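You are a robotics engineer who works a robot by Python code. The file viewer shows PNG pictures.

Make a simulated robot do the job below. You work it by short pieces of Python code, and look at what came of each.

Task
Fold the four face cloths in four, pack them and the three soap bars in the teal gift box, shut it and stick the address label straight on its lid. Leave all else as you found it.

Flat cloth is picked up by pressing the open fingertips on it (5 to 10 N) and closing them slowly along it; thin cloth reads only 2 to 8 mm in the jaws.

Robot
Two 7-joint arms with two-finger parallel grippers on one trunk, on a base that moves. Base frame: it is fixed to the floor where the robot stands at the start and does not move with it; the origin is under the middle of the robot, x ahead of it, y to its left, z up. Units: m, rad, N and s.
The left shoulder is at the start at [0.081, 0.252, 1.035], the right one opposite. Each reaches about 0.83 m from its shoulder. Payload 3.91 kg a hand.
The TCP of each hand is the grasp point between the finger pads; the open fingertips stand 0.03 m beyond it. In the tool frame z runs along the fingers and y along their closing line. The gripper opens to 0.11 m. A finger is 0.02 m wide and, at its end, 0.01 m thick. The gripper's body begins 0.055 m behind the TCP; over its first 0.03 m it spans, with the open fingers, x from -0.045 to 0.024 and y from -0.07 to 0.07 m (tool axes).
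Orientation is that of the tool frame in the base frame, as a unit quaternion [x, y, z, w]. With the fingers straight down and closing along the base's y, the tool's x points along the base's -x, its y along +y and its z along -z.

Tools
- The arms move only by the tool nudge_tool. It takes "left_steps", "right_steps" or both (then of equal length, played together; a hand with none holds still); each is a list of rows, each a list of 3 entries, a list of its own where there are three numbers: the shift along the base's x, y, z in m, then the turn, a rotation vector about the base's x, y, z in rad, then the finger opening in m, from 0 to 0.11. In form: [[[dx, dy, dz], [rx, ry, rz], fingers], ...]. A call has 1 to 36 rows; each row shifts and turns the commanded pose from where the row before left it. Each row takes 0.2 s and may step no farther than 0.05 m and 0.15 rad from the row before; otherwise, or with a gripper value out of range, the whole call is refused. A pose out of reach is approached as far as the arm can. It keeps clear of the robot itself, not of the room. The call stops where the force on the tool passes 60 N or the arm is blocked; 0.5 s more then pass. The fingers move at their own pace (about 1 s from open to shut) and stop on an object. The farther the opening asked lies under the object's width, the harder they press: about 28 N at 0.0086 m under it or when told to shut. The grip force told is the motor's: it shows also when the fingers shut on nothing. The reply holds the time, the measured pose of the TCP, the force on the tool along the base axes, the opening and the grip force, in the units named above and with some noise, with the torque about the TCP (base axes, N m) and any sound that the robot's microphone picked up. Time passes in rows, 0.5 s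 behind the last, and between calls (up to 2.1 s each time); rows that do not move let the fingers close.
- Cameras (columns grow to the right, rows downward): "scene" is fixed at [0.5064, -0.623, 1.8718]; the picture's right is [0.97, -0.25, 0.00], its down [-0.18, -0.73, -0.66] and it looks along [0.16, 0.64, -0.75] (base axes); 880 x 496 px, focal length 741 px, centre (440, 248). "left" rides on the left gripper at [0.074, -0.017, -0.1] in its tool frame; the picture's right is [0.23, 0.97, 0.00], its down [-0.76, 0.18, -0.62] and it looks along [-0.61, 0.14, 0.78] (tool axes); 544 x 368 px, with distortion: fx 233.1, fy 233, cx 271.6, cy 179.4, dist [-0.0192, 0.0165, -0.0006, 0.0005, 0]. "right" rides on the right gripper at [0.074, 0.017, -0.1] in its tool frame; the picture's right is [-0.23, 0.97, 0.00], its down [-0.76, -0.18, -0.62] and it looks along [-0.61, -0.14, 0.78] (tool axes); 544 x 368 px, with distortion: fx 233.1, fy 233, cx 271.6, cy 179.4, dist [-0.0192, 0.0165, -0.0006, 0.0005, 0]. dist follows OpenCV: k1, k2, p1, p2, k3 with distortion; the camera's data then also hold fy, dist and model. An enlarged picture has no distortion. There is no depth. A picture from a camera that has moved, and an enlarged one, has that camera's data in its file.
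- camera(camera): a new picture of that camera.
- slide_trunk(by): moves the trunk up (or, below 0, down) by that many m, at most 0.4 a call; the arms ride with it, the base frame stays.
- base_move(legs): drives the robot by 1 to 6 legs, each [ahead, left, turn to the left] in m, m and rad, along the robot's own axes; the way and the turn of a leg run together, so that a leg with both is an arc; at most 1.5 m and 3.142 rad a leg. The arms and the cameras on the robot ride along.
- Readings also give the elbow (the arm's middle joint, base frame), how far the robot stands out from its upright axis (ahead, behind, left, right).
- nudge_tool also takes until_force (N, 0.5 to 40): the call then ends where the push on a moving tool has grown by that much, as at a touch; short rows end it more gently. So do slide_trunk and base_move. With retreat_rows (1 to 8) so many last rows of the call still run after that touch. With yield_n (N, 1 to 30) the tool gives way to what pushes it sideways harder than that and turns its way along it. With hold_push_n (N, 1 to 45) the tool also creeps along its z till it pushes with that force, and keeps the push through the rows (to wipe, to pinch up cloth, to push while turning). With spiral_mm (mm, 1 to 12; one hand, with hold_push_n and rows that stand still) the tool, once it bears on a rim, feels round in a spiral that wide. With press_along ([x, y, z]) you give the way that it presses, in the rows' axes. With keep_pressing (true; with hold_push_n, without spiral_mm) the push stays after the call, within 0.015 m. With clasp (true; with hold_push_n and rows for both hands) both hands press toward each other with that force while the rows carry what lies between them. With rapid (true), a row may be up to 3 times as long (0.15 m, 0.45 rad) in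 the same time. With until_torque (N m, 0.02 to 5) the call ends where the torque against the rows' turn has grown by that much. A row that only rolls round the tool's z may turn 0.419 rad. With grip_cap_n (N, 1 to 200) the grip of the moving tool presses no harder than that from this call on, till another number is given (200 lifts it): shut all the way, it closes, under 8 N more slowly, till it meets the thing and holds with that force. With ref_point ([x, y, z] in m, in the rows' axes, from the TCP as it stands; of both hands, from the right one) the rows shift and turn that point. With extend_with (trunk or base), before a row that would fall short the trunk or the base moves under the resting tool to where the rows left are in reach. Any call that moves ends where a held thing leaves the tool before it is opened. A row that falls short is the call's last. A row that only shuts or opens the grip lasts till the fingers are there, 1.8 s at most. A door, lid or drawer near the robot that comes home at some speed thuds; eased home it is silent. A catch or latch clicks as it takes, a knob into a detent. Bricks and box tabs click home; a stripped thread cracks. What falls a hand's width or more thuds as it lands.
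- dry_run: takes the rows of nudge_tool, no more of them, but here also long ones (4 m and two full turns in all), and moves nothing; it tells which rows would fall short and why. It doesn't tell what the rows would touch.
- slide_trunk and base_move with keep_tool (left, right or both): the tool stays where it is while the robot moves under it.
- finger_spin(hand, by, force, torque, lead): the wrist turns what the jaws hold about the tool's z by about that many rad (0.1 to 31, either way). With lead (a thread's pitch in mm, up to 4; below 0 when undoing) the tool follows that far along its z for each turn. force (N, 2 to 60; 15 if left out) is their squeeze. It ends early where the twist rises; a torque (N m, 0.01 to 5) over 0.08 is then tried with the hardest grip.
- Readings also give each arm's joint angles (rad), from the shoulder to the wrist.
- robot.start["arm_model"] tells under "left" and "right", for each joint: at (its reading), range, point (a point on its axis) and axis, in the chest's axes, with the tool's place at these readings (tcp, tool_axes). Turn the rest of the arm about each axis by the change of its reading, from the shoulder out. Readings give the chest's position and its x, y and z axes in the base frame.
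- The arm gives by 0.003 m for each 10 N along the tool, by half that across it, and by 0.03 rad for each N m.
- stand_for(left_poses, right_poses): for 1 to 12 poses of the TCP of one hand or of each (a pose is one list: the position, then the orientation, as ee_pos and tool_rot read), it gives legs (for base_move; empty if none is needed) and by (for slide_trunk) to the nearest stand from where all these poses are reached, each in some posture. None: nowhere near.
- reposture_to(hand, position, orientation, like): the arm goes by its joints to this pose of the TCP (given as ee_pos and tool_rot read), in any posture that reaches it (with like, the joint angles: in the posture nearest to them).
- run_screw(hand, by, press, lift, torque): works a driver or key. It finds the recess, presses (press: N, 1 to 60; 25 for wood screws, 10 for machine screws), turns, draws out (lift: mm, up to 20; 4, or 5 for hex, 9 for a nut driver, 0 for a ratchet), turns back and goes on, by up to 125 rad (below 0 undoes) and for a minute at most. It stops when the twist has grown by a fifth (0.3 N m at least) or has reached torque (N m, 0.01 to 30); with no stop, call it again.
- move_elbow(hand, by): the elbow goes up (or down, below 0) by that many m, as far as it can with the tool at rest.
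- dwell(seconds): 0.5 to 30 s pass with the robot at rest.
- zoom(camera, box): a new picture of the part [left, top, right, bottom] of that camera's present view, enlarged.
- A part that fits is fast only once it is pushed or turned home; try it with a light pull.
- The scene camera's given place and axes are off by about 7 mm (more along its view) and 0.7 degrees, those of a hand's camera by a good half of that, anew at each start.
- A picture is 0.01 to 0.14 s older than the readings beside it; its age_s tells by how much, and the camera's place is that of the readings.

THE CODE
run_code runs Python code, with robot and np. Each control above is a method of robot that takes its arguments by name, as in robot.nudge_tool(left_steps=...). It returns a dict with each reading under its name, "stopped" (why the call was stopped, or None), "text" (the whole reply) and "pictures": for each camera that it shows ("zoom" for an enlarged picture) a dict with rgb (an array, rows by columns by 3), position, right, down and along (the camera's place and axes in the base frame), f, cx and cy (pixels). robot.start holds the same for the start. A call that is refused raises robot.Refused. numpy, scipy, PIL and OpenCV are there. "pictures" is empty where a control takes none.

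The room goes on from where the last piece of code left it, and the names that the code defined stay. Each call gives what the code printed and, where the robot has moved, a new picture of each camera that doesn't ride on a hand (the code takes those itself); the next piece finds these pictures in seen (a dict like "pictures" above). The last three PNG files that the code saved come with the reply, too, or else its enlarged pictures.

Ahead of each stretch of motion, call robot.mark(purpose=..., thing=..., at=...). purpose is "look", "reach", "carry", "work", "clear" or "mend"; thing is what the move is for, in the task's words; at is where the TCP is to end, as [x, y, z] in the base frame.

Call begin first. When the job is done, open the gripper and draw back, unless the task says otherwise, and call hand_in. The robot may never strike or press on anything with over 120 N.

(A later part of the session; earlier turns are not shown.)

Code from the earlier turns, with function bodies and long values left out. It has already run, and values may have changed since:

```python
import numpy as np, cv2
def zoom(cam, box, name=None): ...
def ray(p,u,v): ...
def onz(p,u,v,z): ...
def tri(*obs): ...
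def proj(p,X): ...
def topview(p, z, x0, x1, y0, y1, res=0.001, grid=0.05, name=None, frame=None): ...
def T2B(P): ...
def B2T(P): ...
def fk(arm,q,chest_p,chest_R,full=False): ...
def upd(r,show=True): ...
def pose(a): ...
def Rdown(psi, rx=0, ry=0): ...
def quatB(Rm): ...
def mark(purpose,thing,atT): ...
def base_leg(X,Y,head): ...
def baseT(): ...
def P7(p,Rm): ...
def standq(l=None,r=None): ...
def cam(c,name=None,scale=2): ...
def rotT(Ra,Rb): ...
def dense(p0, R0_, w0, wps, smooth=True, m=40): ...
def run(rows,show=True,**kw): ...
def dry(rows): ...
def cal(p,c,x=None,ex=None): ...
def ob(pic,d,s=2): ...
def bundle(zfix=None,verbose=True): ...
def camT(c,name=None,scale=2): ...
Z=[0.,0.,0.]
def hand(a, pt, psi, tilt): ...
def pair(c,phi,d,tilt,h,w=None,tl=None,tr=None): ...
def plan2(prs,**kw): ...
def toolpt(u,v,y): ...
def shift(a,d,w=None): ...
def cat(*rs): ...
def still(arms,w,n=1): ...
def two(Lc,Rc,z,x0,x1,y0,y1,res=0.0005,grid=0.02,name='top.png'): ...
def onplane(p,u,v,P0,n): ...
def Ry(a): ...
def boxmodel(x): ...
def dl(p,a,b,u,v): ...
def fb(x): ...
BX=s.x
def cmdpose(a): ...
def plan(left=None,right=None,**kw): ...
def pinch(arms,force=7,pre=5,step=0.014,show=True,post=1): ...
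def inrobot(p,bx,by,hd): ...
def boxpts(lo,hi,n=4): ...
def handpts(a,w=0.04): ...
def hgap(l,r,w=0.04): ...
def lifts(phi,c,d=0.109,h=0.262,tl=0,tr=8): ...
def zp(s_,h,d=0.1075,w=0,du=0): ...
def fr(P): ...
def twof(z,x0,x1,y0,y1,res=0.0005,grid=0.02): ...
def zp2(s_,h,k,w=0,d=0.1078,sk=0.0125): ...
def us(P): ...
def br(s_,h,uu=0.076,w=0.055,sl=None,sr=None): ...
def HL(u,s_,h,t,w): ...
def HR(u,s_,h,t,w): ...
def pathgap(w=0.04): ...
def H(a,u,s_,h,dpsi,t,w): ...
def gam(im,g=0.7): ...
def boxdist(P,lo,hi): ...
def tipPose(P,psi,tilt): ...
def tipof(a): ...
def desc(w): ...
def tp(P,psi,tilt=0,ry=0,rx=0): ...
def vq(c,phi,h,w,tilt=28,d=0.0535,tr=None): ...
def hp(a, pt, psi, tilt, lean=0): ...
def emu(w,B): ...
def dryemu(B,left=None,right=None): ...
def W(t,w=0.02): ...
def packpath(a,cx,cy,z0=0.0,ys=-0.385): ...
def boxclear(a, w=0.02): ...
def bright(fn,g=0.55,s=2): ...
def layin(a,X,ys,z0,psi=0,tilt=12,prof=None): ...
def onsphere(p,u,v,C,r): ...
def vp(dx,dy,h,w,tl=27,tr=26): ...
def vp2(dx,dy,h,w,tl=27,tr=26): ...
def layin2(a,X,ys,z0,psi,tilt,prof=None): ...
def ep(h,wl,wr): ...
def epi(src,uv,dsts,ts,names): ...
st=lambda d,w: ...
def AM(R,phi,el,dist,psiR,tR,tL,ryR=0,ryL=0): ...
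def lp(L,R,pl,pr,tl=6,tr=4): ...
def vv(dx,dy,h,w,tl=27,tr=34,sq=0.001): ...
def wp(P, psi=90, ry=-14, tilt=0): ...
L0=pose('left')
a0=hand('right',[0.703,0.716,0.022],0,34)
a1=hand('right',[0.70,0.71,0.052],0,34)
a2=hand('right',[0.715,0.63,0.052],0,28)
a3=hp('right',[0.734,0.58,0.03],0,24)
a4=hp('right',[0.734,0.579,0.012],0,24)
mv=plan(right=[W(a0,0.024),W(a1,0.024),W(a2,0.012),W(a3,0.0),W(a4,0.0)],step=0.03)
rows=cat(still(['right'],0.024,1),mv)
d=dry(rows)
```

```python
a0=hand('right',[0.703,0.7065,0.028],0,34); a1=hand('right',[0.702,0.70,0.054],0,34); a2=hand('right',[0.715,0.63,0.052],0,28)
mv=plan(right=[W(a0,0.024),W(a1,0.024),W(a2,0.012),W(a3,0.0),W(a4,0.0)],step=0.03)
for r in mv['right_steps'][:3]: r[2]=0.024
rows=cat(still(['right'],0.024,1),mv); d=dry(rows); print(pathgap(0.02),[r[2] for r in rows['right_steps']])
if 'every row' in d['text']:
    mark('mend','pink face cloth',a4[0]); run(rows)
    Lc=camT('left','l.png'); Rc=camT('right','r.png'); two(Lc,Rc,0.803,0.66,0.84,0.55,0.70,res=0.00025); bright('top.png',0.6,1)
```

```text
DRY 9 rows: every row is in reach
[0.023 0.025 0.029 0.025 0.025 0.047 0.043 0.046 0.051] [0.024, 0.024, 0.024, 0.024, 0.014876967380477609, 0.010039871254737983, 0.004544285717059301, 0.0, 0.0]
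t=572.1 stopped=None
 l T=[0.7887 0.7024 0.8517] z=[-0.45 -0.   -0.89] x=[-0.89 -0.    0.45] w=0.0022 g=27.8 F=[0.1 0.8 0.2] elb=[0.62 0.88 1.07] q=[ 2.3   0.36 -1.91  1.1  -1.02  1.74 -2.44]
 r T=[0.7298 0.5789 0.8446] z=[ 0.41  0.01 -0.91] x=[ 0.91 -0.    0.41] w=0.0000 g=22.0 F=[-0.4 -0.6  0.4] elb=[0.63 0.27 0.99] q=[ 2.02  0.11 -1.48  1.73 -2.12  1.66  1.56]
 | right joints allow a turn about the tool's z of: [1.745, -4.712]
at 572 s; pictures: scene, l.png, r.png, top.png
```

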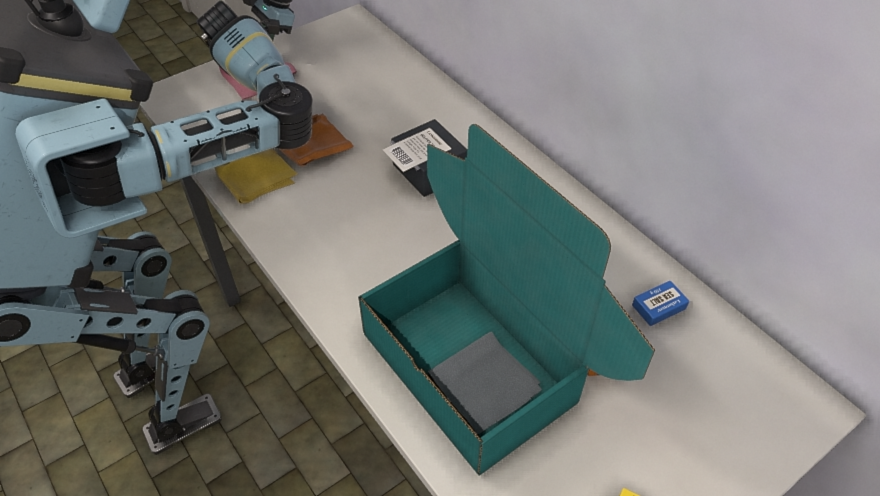

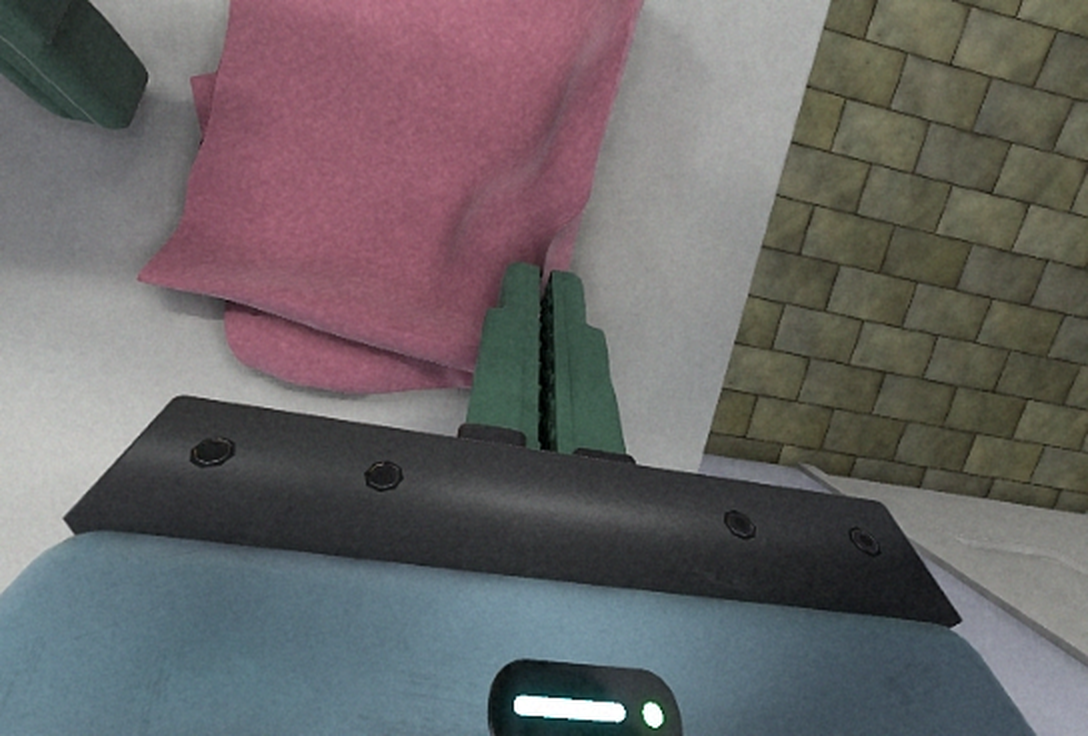

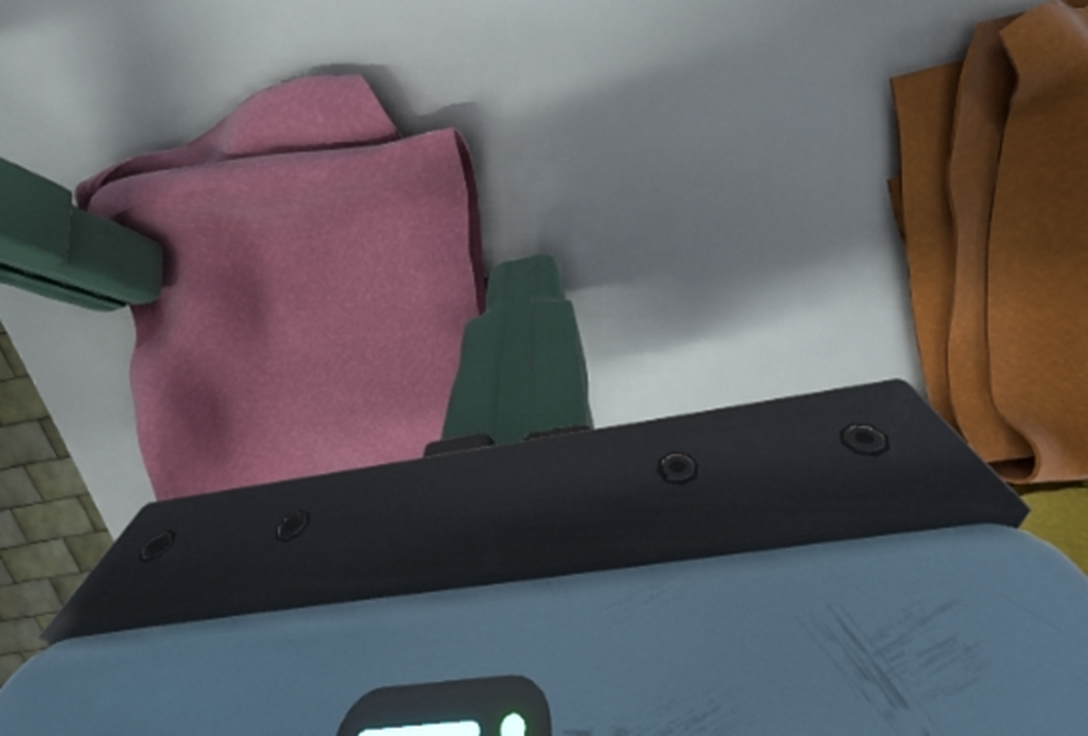

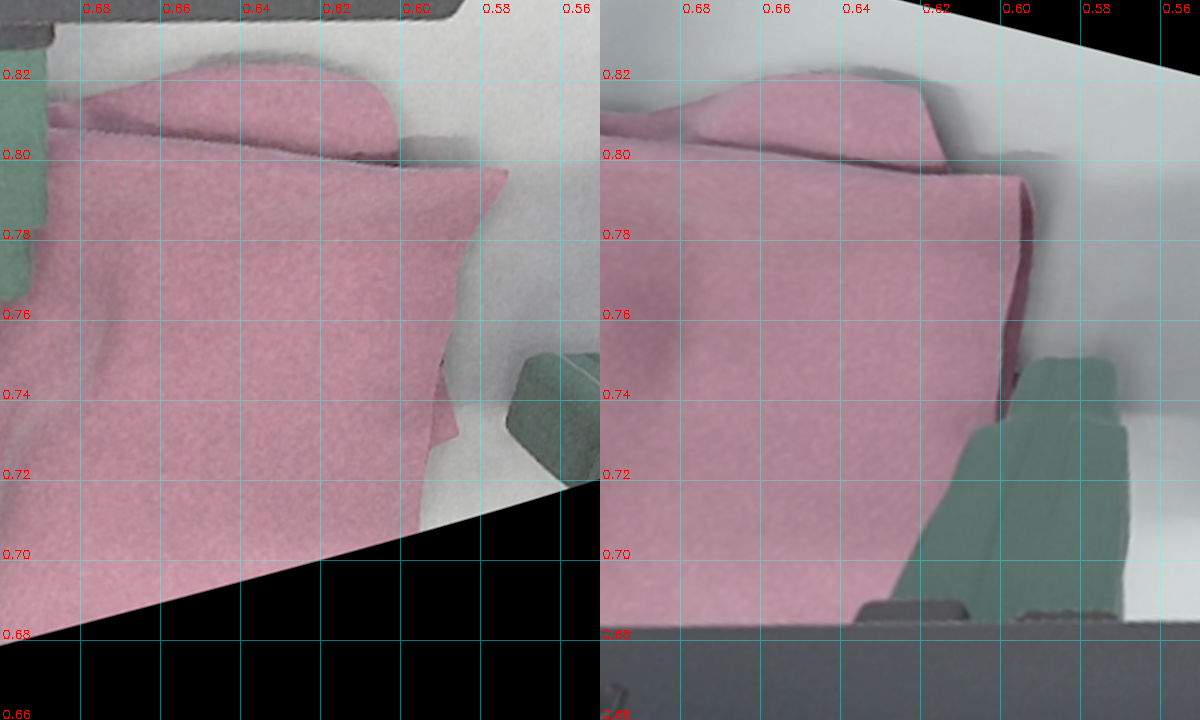

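```python
b1=hp('right',[0.734,0.580,0.0035],0,24,-1); b2=hp('right',[0.734,0.596,0.003],0,24,-2)
rows=plan(right=[W(b1,0.0),W(b2,0.0)],step=0.007,smooth=False); d=dry(rows)
if 'every row' in d['text']:
    mark('mend','pink face cloth',b2[0]); run(rows)
    zl=cal(zoom('left',[30,0,190,108],'zl.png'),'left'); bright('zl.png',0.6,2)
    zr=cal(zoom('right',[170,50,330,200],'zr.png'),'right'); bright('zr.png',0.6,2)
```

```text
DRY 5 rows: every row is in reach
t=573.6 stopped=None
 l T=[0.7887 0.7023 0.8516] z=[-0.45 -0.   -0.89] x=[-0.89 -0.    0.45] w=0.0022 g=27.9 F=[0.2 0.8 0.2] elb=[0.62 0.88 1.07] q=[ 2.3   0.36 -1.91  1.11 -1.02  1.74 -2.44]
 r T=[0.7317 0.5974 0.8357] z=[ 0.41 -0.03 -0.91] x=[0.91 0.01 0.4 ] w=0.0000 g=21.3 F=[-0.1 -0.7  0.2] elb=[0.63 0.3  0.99] q=[ 2.02  0.04 -1.5   1.65 -2.13  1.67  1.55]
 | right joints allow a turn about the tool's z of: [1.745, -4.712]
at 574 s; pictures: scene, zl.png, zr.png
```

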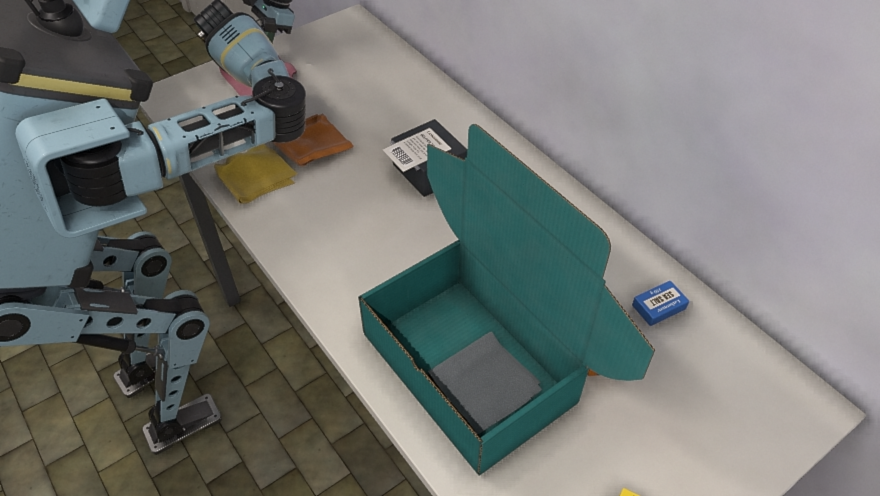

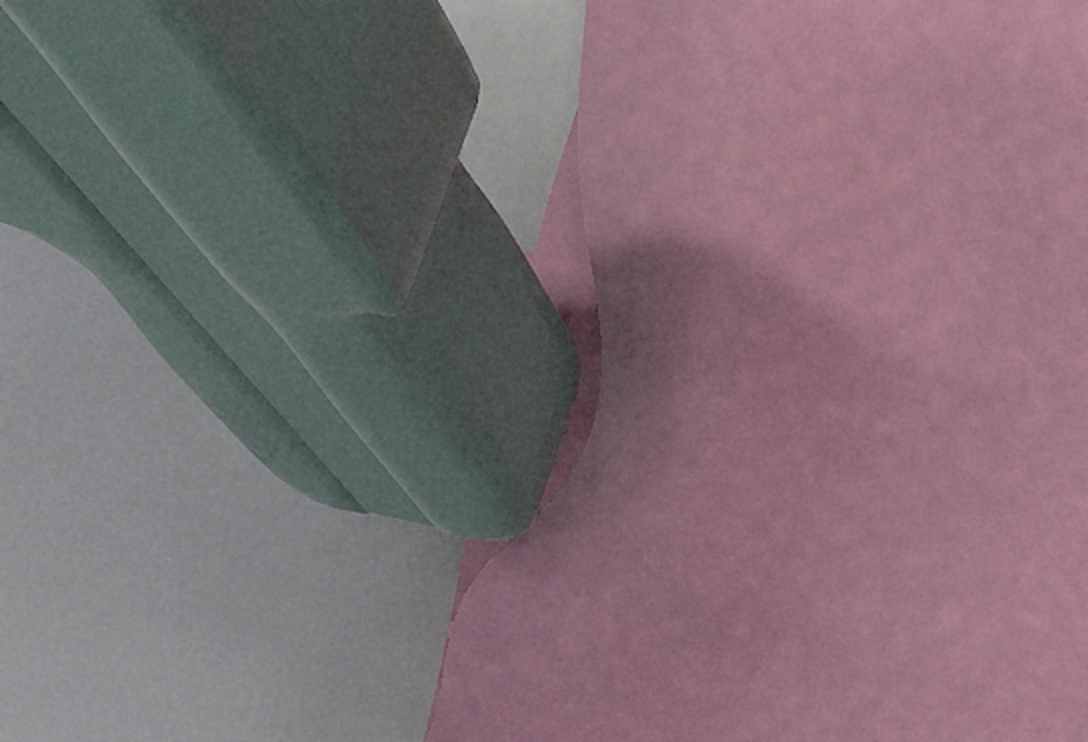

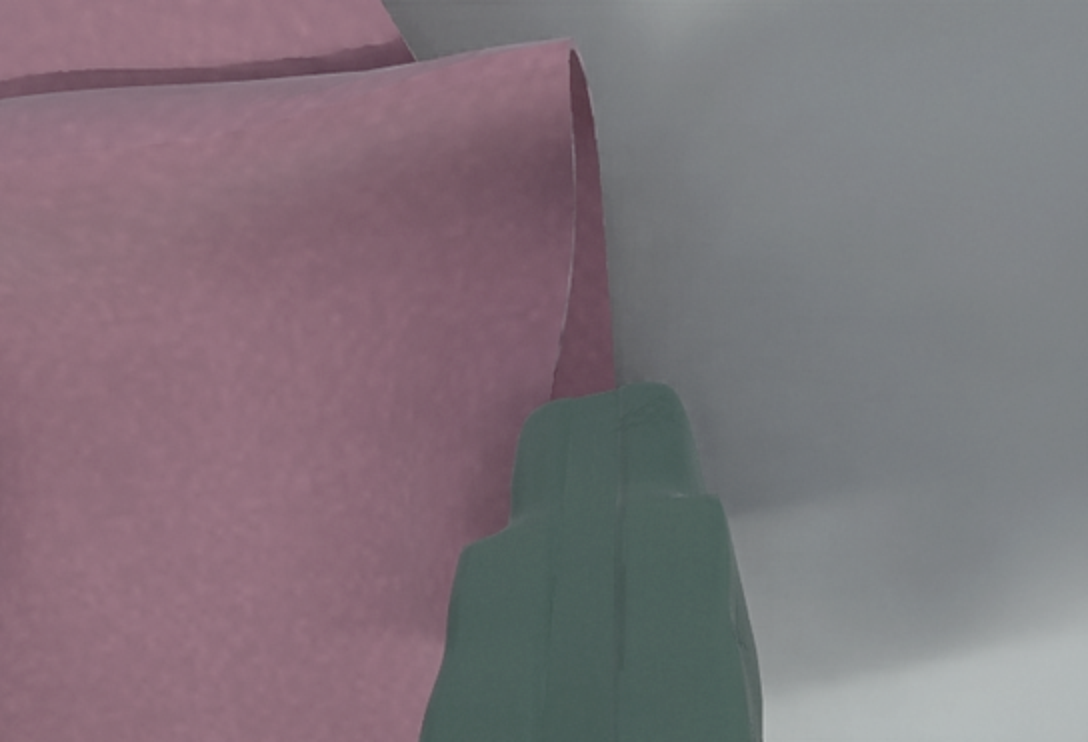

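```python
b3=hp('right',[0.7305,0.588,0.004],0,18,-4)
rows=plan(right=[W(b3,0.0)],step=0.006); d=dry(rows)
mark('mend','pink face cloth',b3[0]); run(rows,show=False)
zl0=cal(zoom('left',[30,0,190,108],'zl0.png'),'left'); bright('zl0.png',0.6,2)
```

```text
DRY 3 rows: every row is in reach
at 574 s; pictures: scene, zl0.png
```

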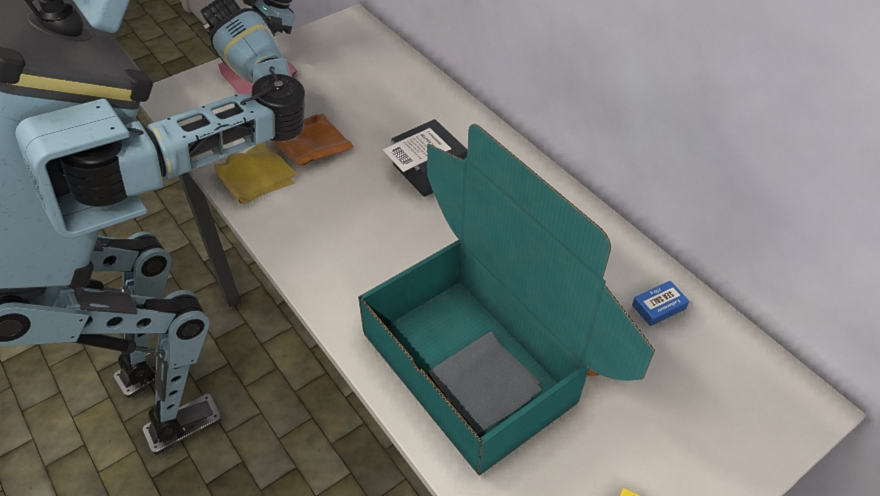

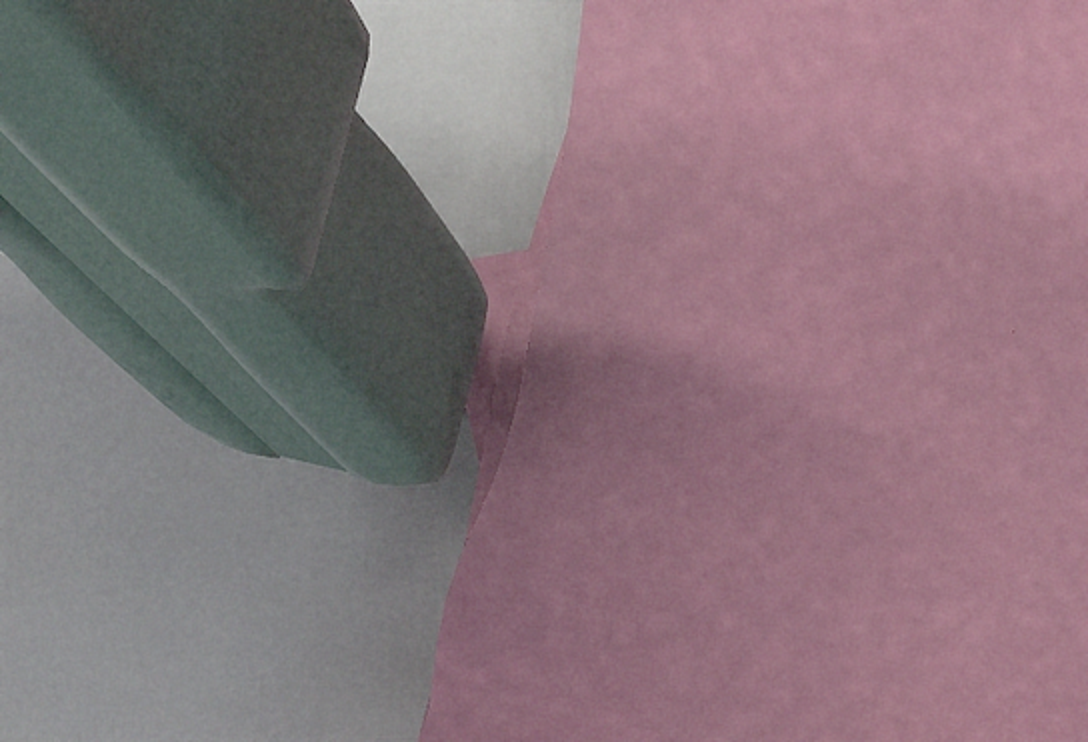

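```python
st=lambda d,w=0.0:[[float(x) for x in T2B(d)],Z,w]
rows={'right_steps':[st([0.001,0.0005,0])]+[[Z,Z,0.0]]*4+[st([-0.004,-0.002,0]),st([-0.007,-0.002,0])]+[st([-0.008,0,0])]*2}
mark('mend','pink face cloth',pose('right')[0]+[-0.026,-0.004,0]); run(rows,hold_push_n=4,press_along=[0,0,-1])
Lc=camT('left','l.png'); Rc=camT('right','r.png')
```

```text
t=576.6 stopped=None
 l T=[0.7885 0.7023 0.8516] z=[-0.45 -0.   -0.89] x=[-0.89 -0.    0.45] w=0.0022 g=28.2 F=[0.1 0.6 0.1] elb=[0.62 0.88 1.07] q=[ 2.3   0.36 -1.91  1.1  -1.02  1.74 -2.44]
 r T=[0.705  0.5868 0.8326] z=[ 0.31 -0.07 -0.95] x=[0.95 0.02 0.31] w=0.0000 g=21.8 F=[ 1.2 -0.   4.5] elb=[0.63 0.29 0.99] q=[ 2.    0.05 -1.48  1.69 -2.04  1.75  1.57]
 | right joints allow a turn about the tool's z of: [1.571, -4.538]
at 577 s; pictures: scene, l.png, r.png
```

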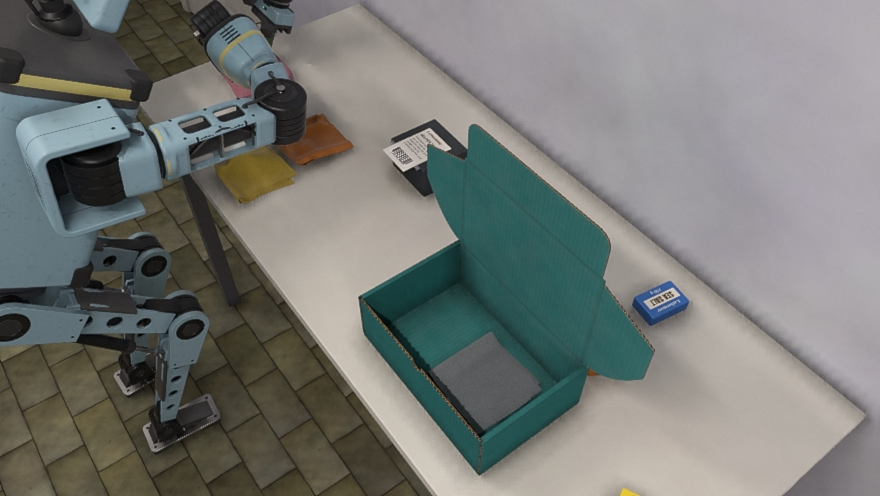

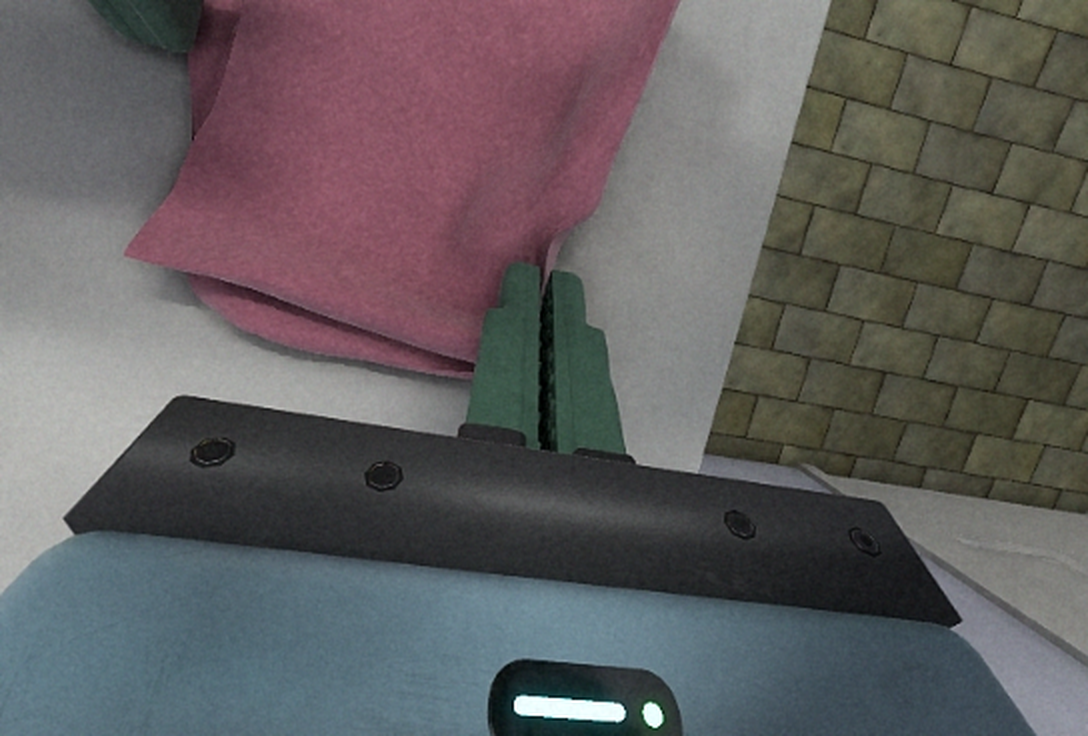

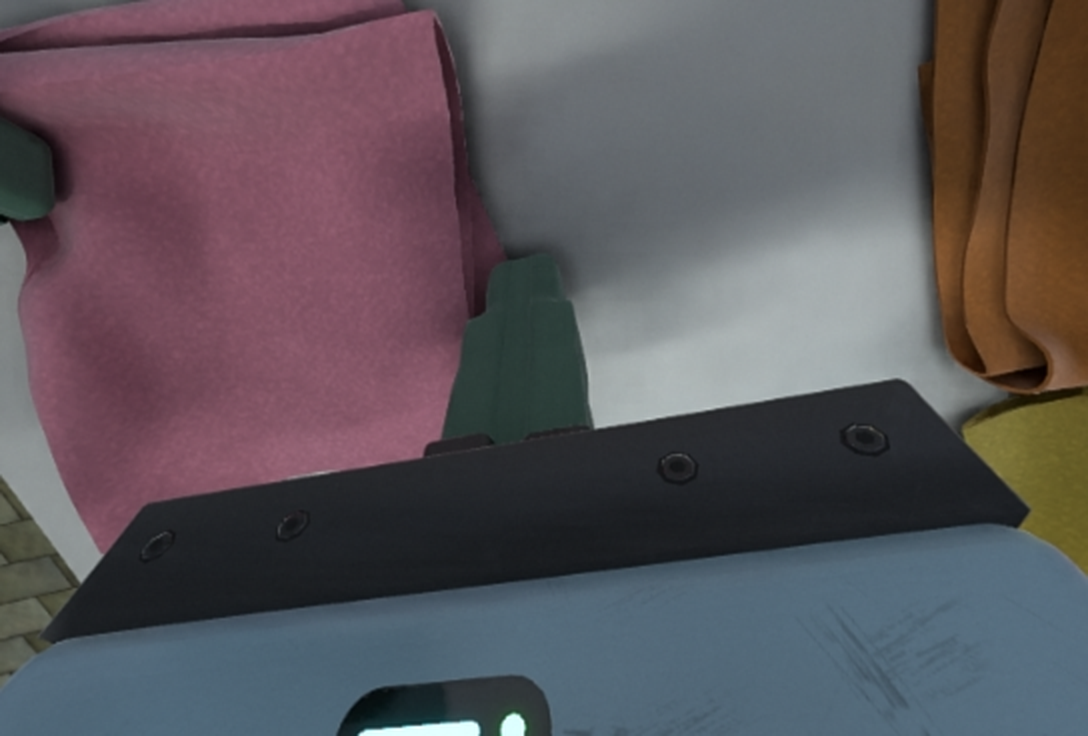

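```python
rows={'right_steps':[st([-0.005,0.0,0])]+[st([-0.008,0.0015,0])]*4+[st([-0.004,0.001,0])]}
mark('mend','pink face cloth',pose('right')[0]+[-0.041,0.007,0]); run(rows,hold_push_n=4,press_along=[0,0,-1])
Lc=camT('left','l.png'); Rc=camT('right','r.png')
```

```text
t=578.3 stopped=None
 l T=[0.7885 0.7022 0.8516] z=[-0.45 -0.   -0.89] x=[-0.89 -0.    0.45] w=0.0022 g=28.3 F=[-0.4  0.2  0.1] elb=[0.62 0.88 1.07] q=[ 2.3   0.36 -1.91  1.11 -1.02  1.74 -2.44]
 r T=[0.6642 0.5939 0.833 ] z=[ 0.31 -0.07 -0.95] x=[0.95 0.02 0.31] w=0.0000 g=21.7 F=[ 1.8 -0.3  5. ] elb=[0.63 0.3  0.98] q=[ 1.99  0.02 -1.49  1.79 -2.03  1.8   1.69]
 | right joints allow a turn about the tool's z of: [1.396, -4.712]
at 578 s; pictures: scene, l.png, r.png
```

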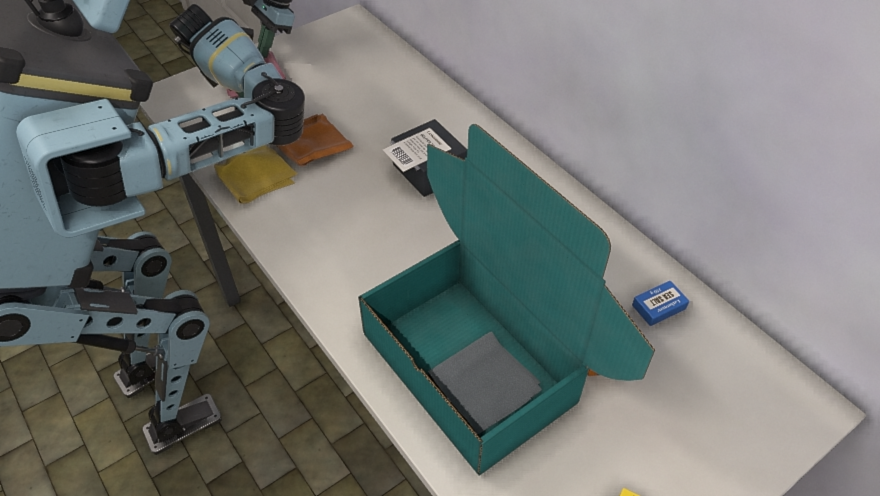

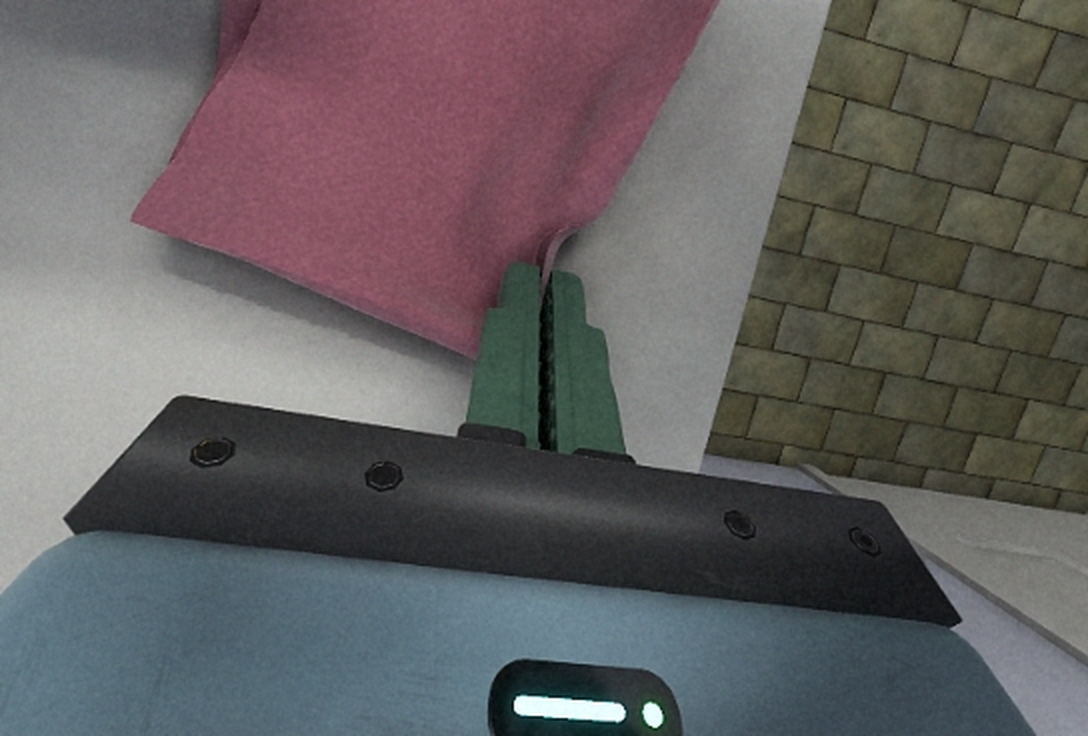

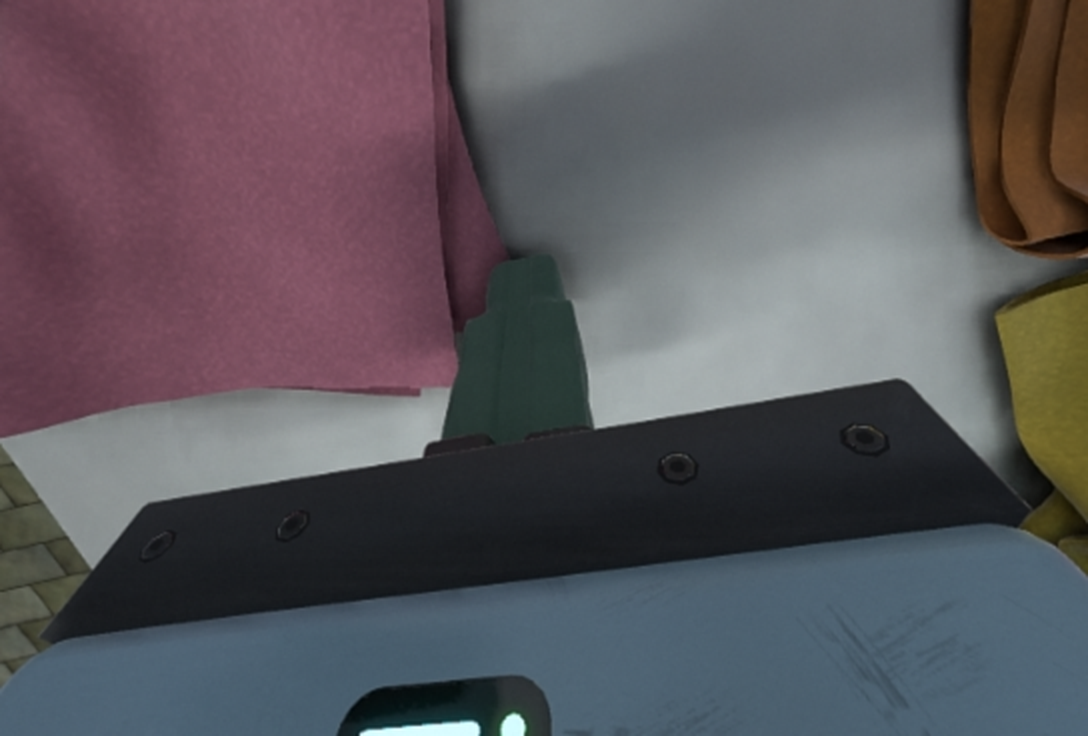

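```python
rows={'right_steps':[st([-0.005,0.003,0]),st([-0.004,0.003,0])]}
run(rows,hold_push_n=3.5,press_along=[0,0,-1],show=True)
pr=pose('right')[0]
R1=W(hp('right',[0.652,0.595,0.03],0,18,-2),0.0); R2=W(hp('right',[0.655,0.53,0.09],0,15,0),0.0); R3=W(hp('right',[0.66,0.36,0.16],10,8,0),0.0); R4=W(hp('right',[0.665,0.23,0.19],20,5,0),0.0)
L1=W(hand('left',[0.7845,0.705,0.016],180,27),0.024); L2=W(hand('left',[0.786,0.714,0.05],180,26),0.026); L3=W(hp('left',[0.765,0.72,0.075],175,18,4),0.04); L4=W(hp('left',[0.738,0.718,0.07],170,12,10),0.045)
mv=plan(left=[L1,L2,L3,L4],right=[R1,R2,R3,R4],step=0.04)
for r in mv['left_steps']: r[2]=max(r[2],0.024)
d=dry(mv); print(pathgap(0.03))
if 'every row' in d['text']:
    mark('reach','pink face cloth',L4[0]); run(mv)
    Lc=camT('left','l.png'); zs=cal(zoom('scene',[200,20,330,115],'zs.png'),'scene'); bright('zs.png',0.7,2)
    topview(Lc,0.806,0.62,0.84,0.56,0.79,res=0.0003,grid=0.02,name='top.png')
```

```text
t=579.1 stopped=None
 l T=[0.7884 0.7022 0.8516] z=[-0.45 -0.01 -0.89] x=[-0.89 -0.    0.45] w=0.0022 g=28.2 F=[-0.7  0.2  0. ] elb=[0.62 0.88 1.07] q=[ 2.3   0.36 -1.91  1.11 -1.02  1.74 -2.44]
 r T=[0.6549 0.6001 0.833 ] z=[ 0.31 -0.07 -0.95] x=[0.95 0.02 0.31] w=0.0000 g=22.0 F=[ 1.3 -0.3  3.3] elb=[0.63 0.31 0.98] q=[ 1.98  0.   -1.49  1.8  -2.03  1.82  1.71]
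 | right joints allow a turn about the tool's z of: [1.396, -4.712]
DRY 12 rows: every row is in reach
[0.07  0.075 0.097 0.112 0.129 0.155 0.184 0.213 0.245 0.281 0.319 0.359
 0.38 ]
t=582.1 stopped=None
 l T=[0.7369 0.724  0.9069] z=[-0.24 -0.13 -0.96] x=[-0.96  0.2   0.21] w=0.0459 g=0.0 F=[0.5 0.3 0.1] elb=[0.57 0.97 1.11] q=[ 2.44  0.69 -1.81  1.63 -1.09  1.54 -2.43]
 r T=[0.6669 0.2304 1.0208] z=[ 0.08  0.02 -1.  ] x=[0.94 0.34 0.08] w=0.0000 g=22.3 F=[-0.1 -0.2  0.4] elb=[0.48 0.   1.09] q=[ 2.38  1.07 -1.28  2.01 -1.31  1.89  0.64]
 | left joints allow a turn about the tool's z of: [0.524, -5.76] | right joints allow a turn about the tool's z of: [2.269, -3.665]
at 582 s; pictures: scene, l.png, zs.png, top.png
```

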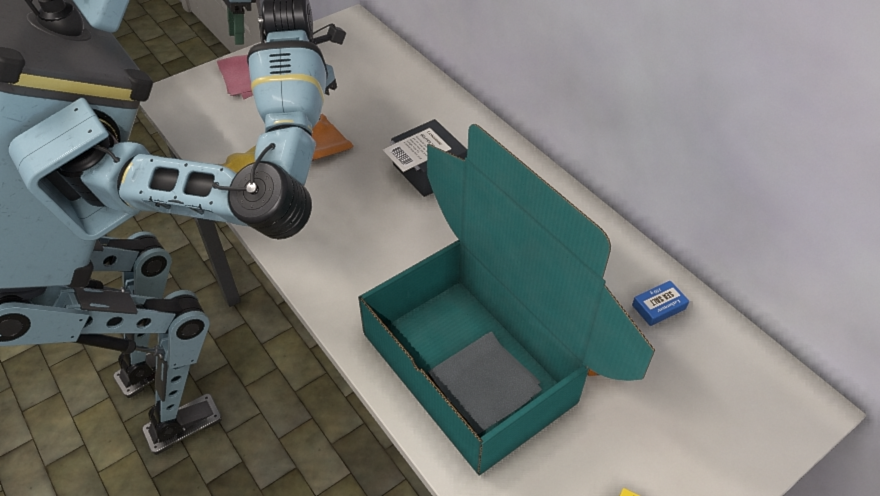

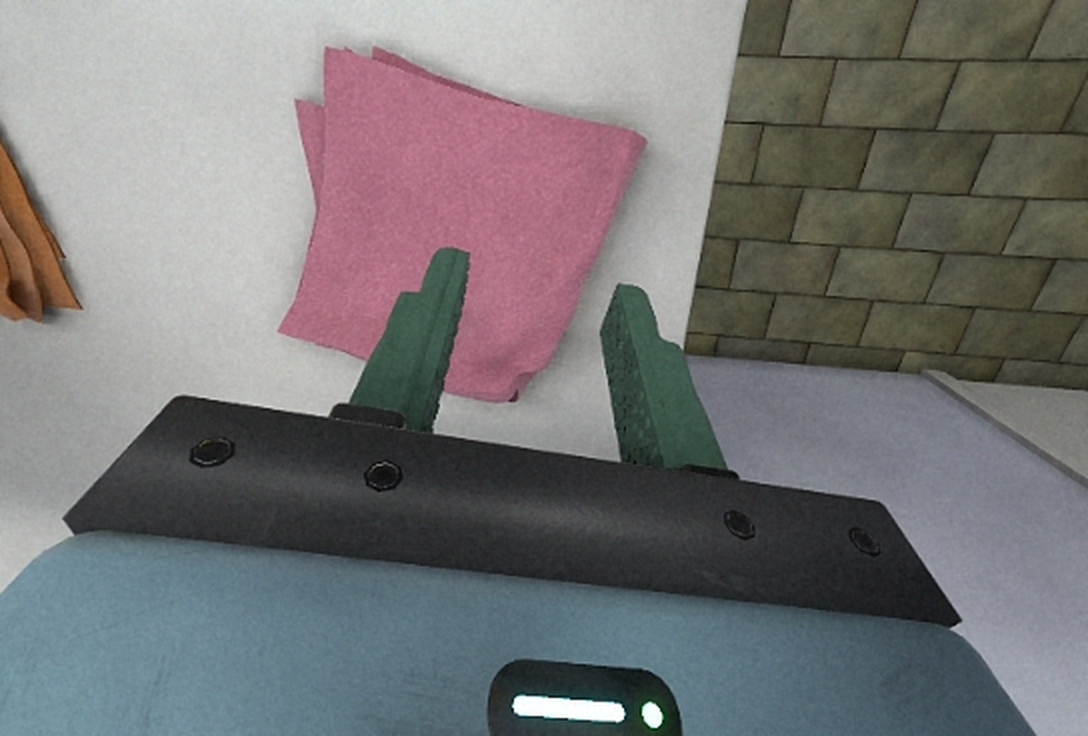

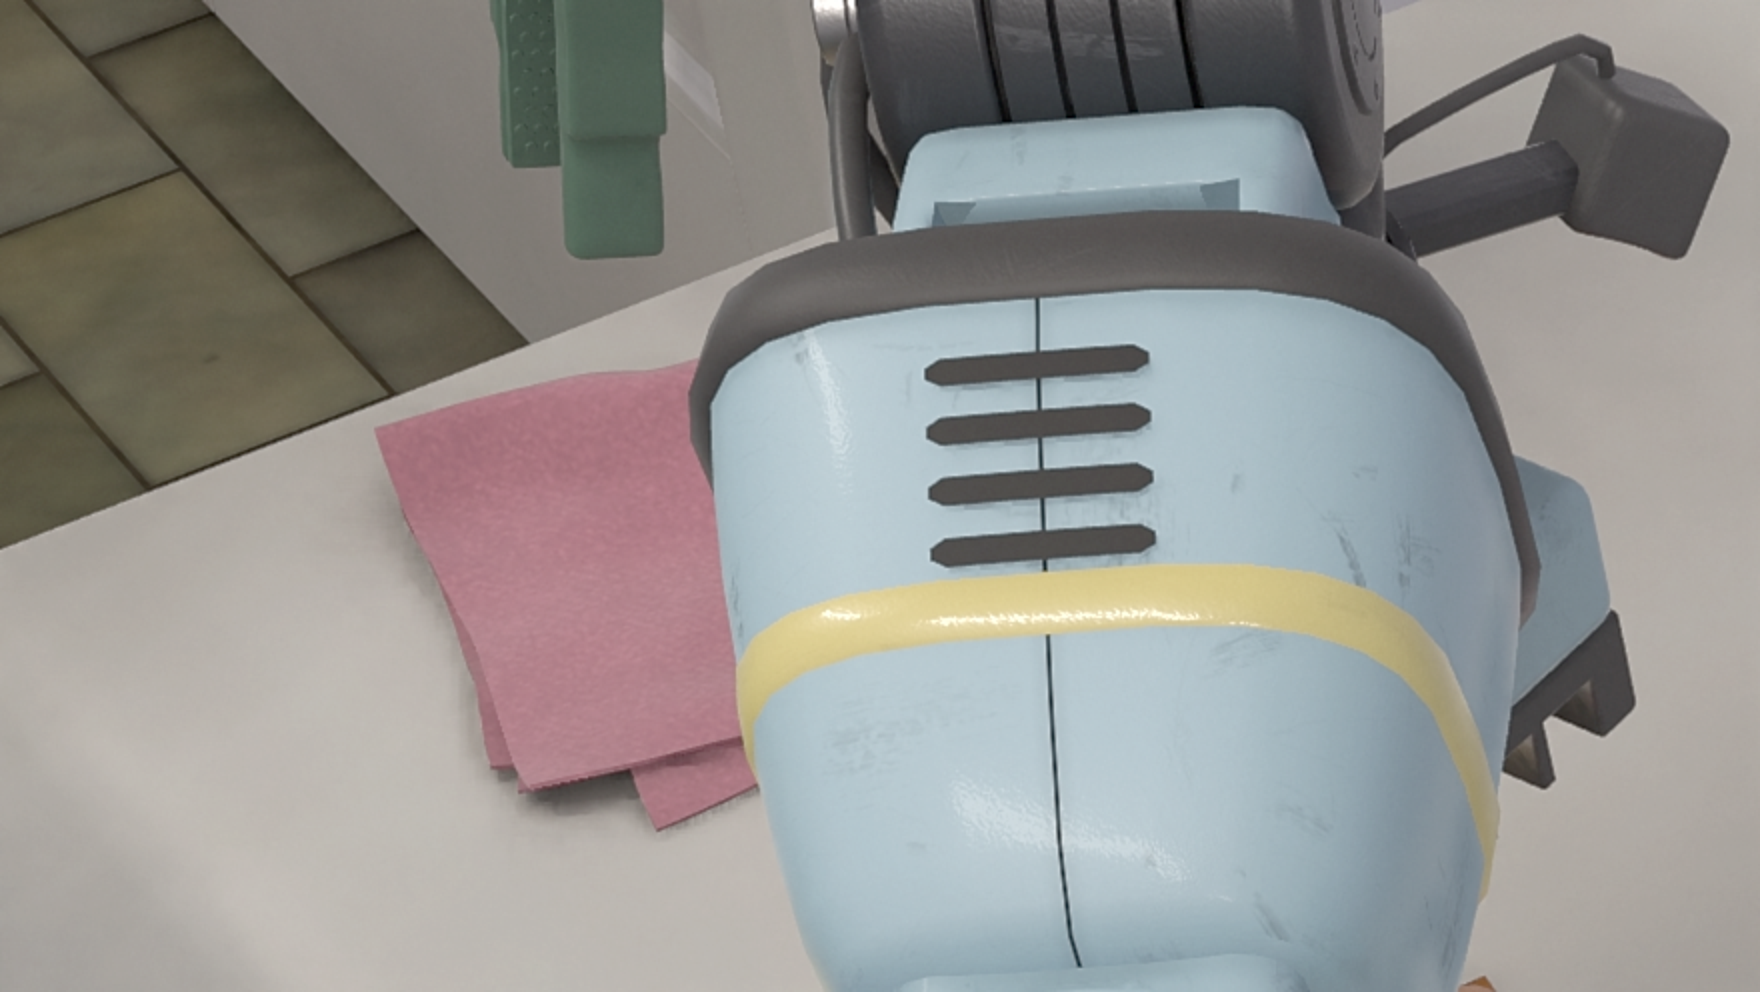

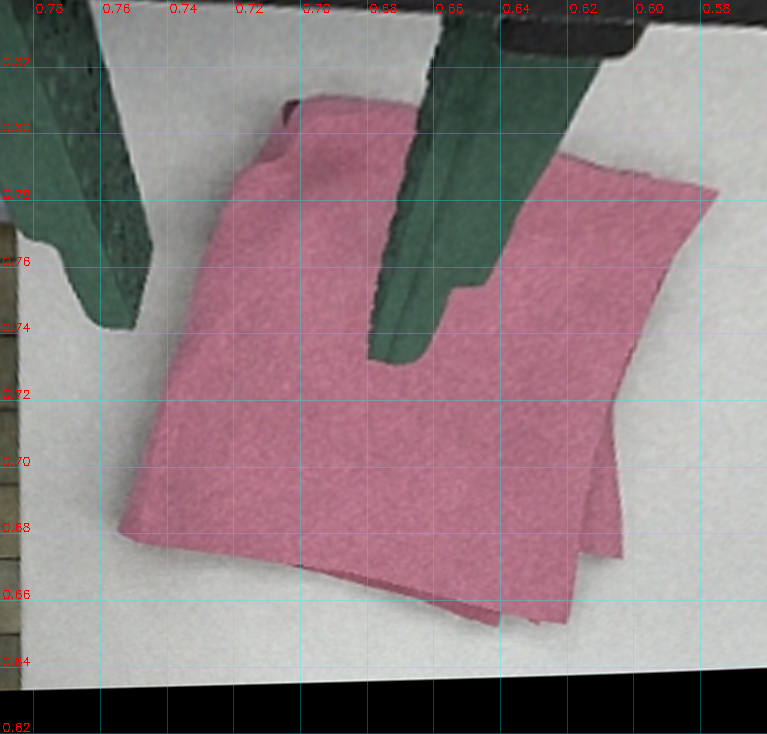

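```python
print(BX)
for psi,tl,X in ((180,0,0.655),(180,4,0.657),(180,8,0.66),(0,12,0.645)):
    wps=[W(hp('left',[X,-0.388,0.265],psi,tl,0),0),W(hp('left',[X,-0.388,0.15],psi,tl,0),0)]+layin2('left',X,-0.388,0.012,psi,tl)
    s0=hp('left',[X,-0.25,0.265],psi,tl,0)
    plan(left=wps,start={'left':s0},step=0.03)
    print(psi,tl); print(boxclear('left',0.02))
```

```text
[ 0.5512 -0.4214  0.0067  0.2054  0.3193  0.1084  0.0106  0.1993  1.5714
  0.0252  0.0022  0.0974  0.0406  0.1098  0.0819  0.0169]
180 0
{'front': np.float64(0.035), 'left': np.float64(0.02), 'right': np.float64(0.03), 'lid': np.float64(0.049), 'wl': np.float64(0.047), 'wr': np.float64(0.048)}
180 4
{'front': np.float64(0.043), 'left': np.float64(0.019), 'right': np.float64(0.03), 'lid': np.float64(0.033), 'wl': np.float64(0.031), 'wr': np.float64(0.042)}
180 8
{'front': np.float64(0.052), 'left': np.float64(0.019), 'right': np.float64(0.03), 'lid': np.float64(0.016), 'wl': np.float64(0.014), 'wr': np.float64(0.032)}
0 12
{'front': np.float64(0.031), 'left': np.float64(0.019), 'right': np.float64(0.03), 'lid': np.float64(0.023), 'wl': np.float64(0.042), 'wr': np.float64(0.044)}
at 582 s; pictures: none, as the robot has not moved
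```

```python
psi,tl,X=180,3,0.657
B0=(0.18,-0.30,0)
wps=[W(hp('left',[X,-0.15,0.265],psi,tl,0),0),W(hp('left',[X,-0.388,0.265],psi,tl,0),0),W(hp('left',[X,-0.388,0.15],psi,tl,0),0)]+layin2('left',X,-0.388,0.012,psi,tl)
print(baseT())
d=dryemu(B0,left=wps)
d=dryemu((0.18,-0.33,0),left=wps)
```

```text
(array([0.2254, 0.5309]), np.float64(-0.4327084051775436))
DRY 23 rows: every row is in reach
DRY 23 rows: every row is in reach
at 582 s; pictures: scene
```

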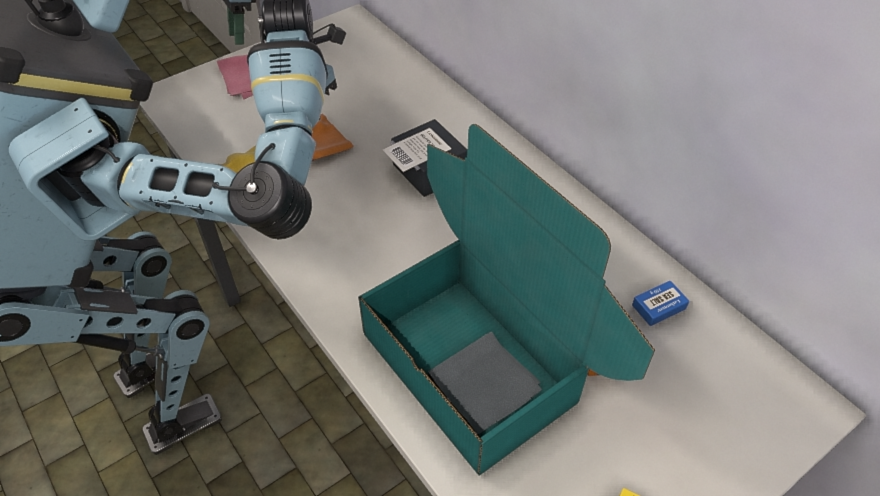

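```python
g=hp('left',[0.747,0.723,0.009],165,3,10)
rows=plan(left=[W(hp('left',[0.745,0.722,0.035],166,5,10),0.047),W(g,0.047)],step=0.025); d=dry(rows)
if 'every row' in d['text']:
    mark('reach','pink face cloth',g[0]); run(rows,show=False)
    camT('left','l0.png')
    mark('work','pink face cloth',g[0]); pinch(['left'],force=5,step=0.009,pre=4)
    Lc=camT('left','l.png'); zs=cal(zoom('scene',[200,20,330,115],'zs.png'),'scene'); bright('zs.png',0.7,1)
```

```text
DRY 4 rows: every row is in reach
t=590.9 stopped=None
 l T=[0.7466 0.7282 0.8394] z=[-0.09 -0.15 -0.98] x=[-0.96  0.27  0.04] w=0.0041 g=9.7 F=[ 0.1 -0.   4.9] elb=[0.57 0.99 1.08] q=[ 2.36  0.74 -1.87  1.73 -1.28  1.31 -2.49]
 r T=[0.6667 0.2307 1.0209] z=[ 0.08  0.02 -1.  ] x=[0.94 0.34 0.08] w=0.0000 g=22.1 F=[-0.1 -0.2  0.4] elb=[0.48 0.   1.08] q=[ 2.38  1.06 -1.27  2.01 -1.31  1.9   0.65]
 | left joints allow a turn about the tool's z of: [0.524, -5.76]
at 591 s; pictures: scene, l0.png, l.png, zs.png
```

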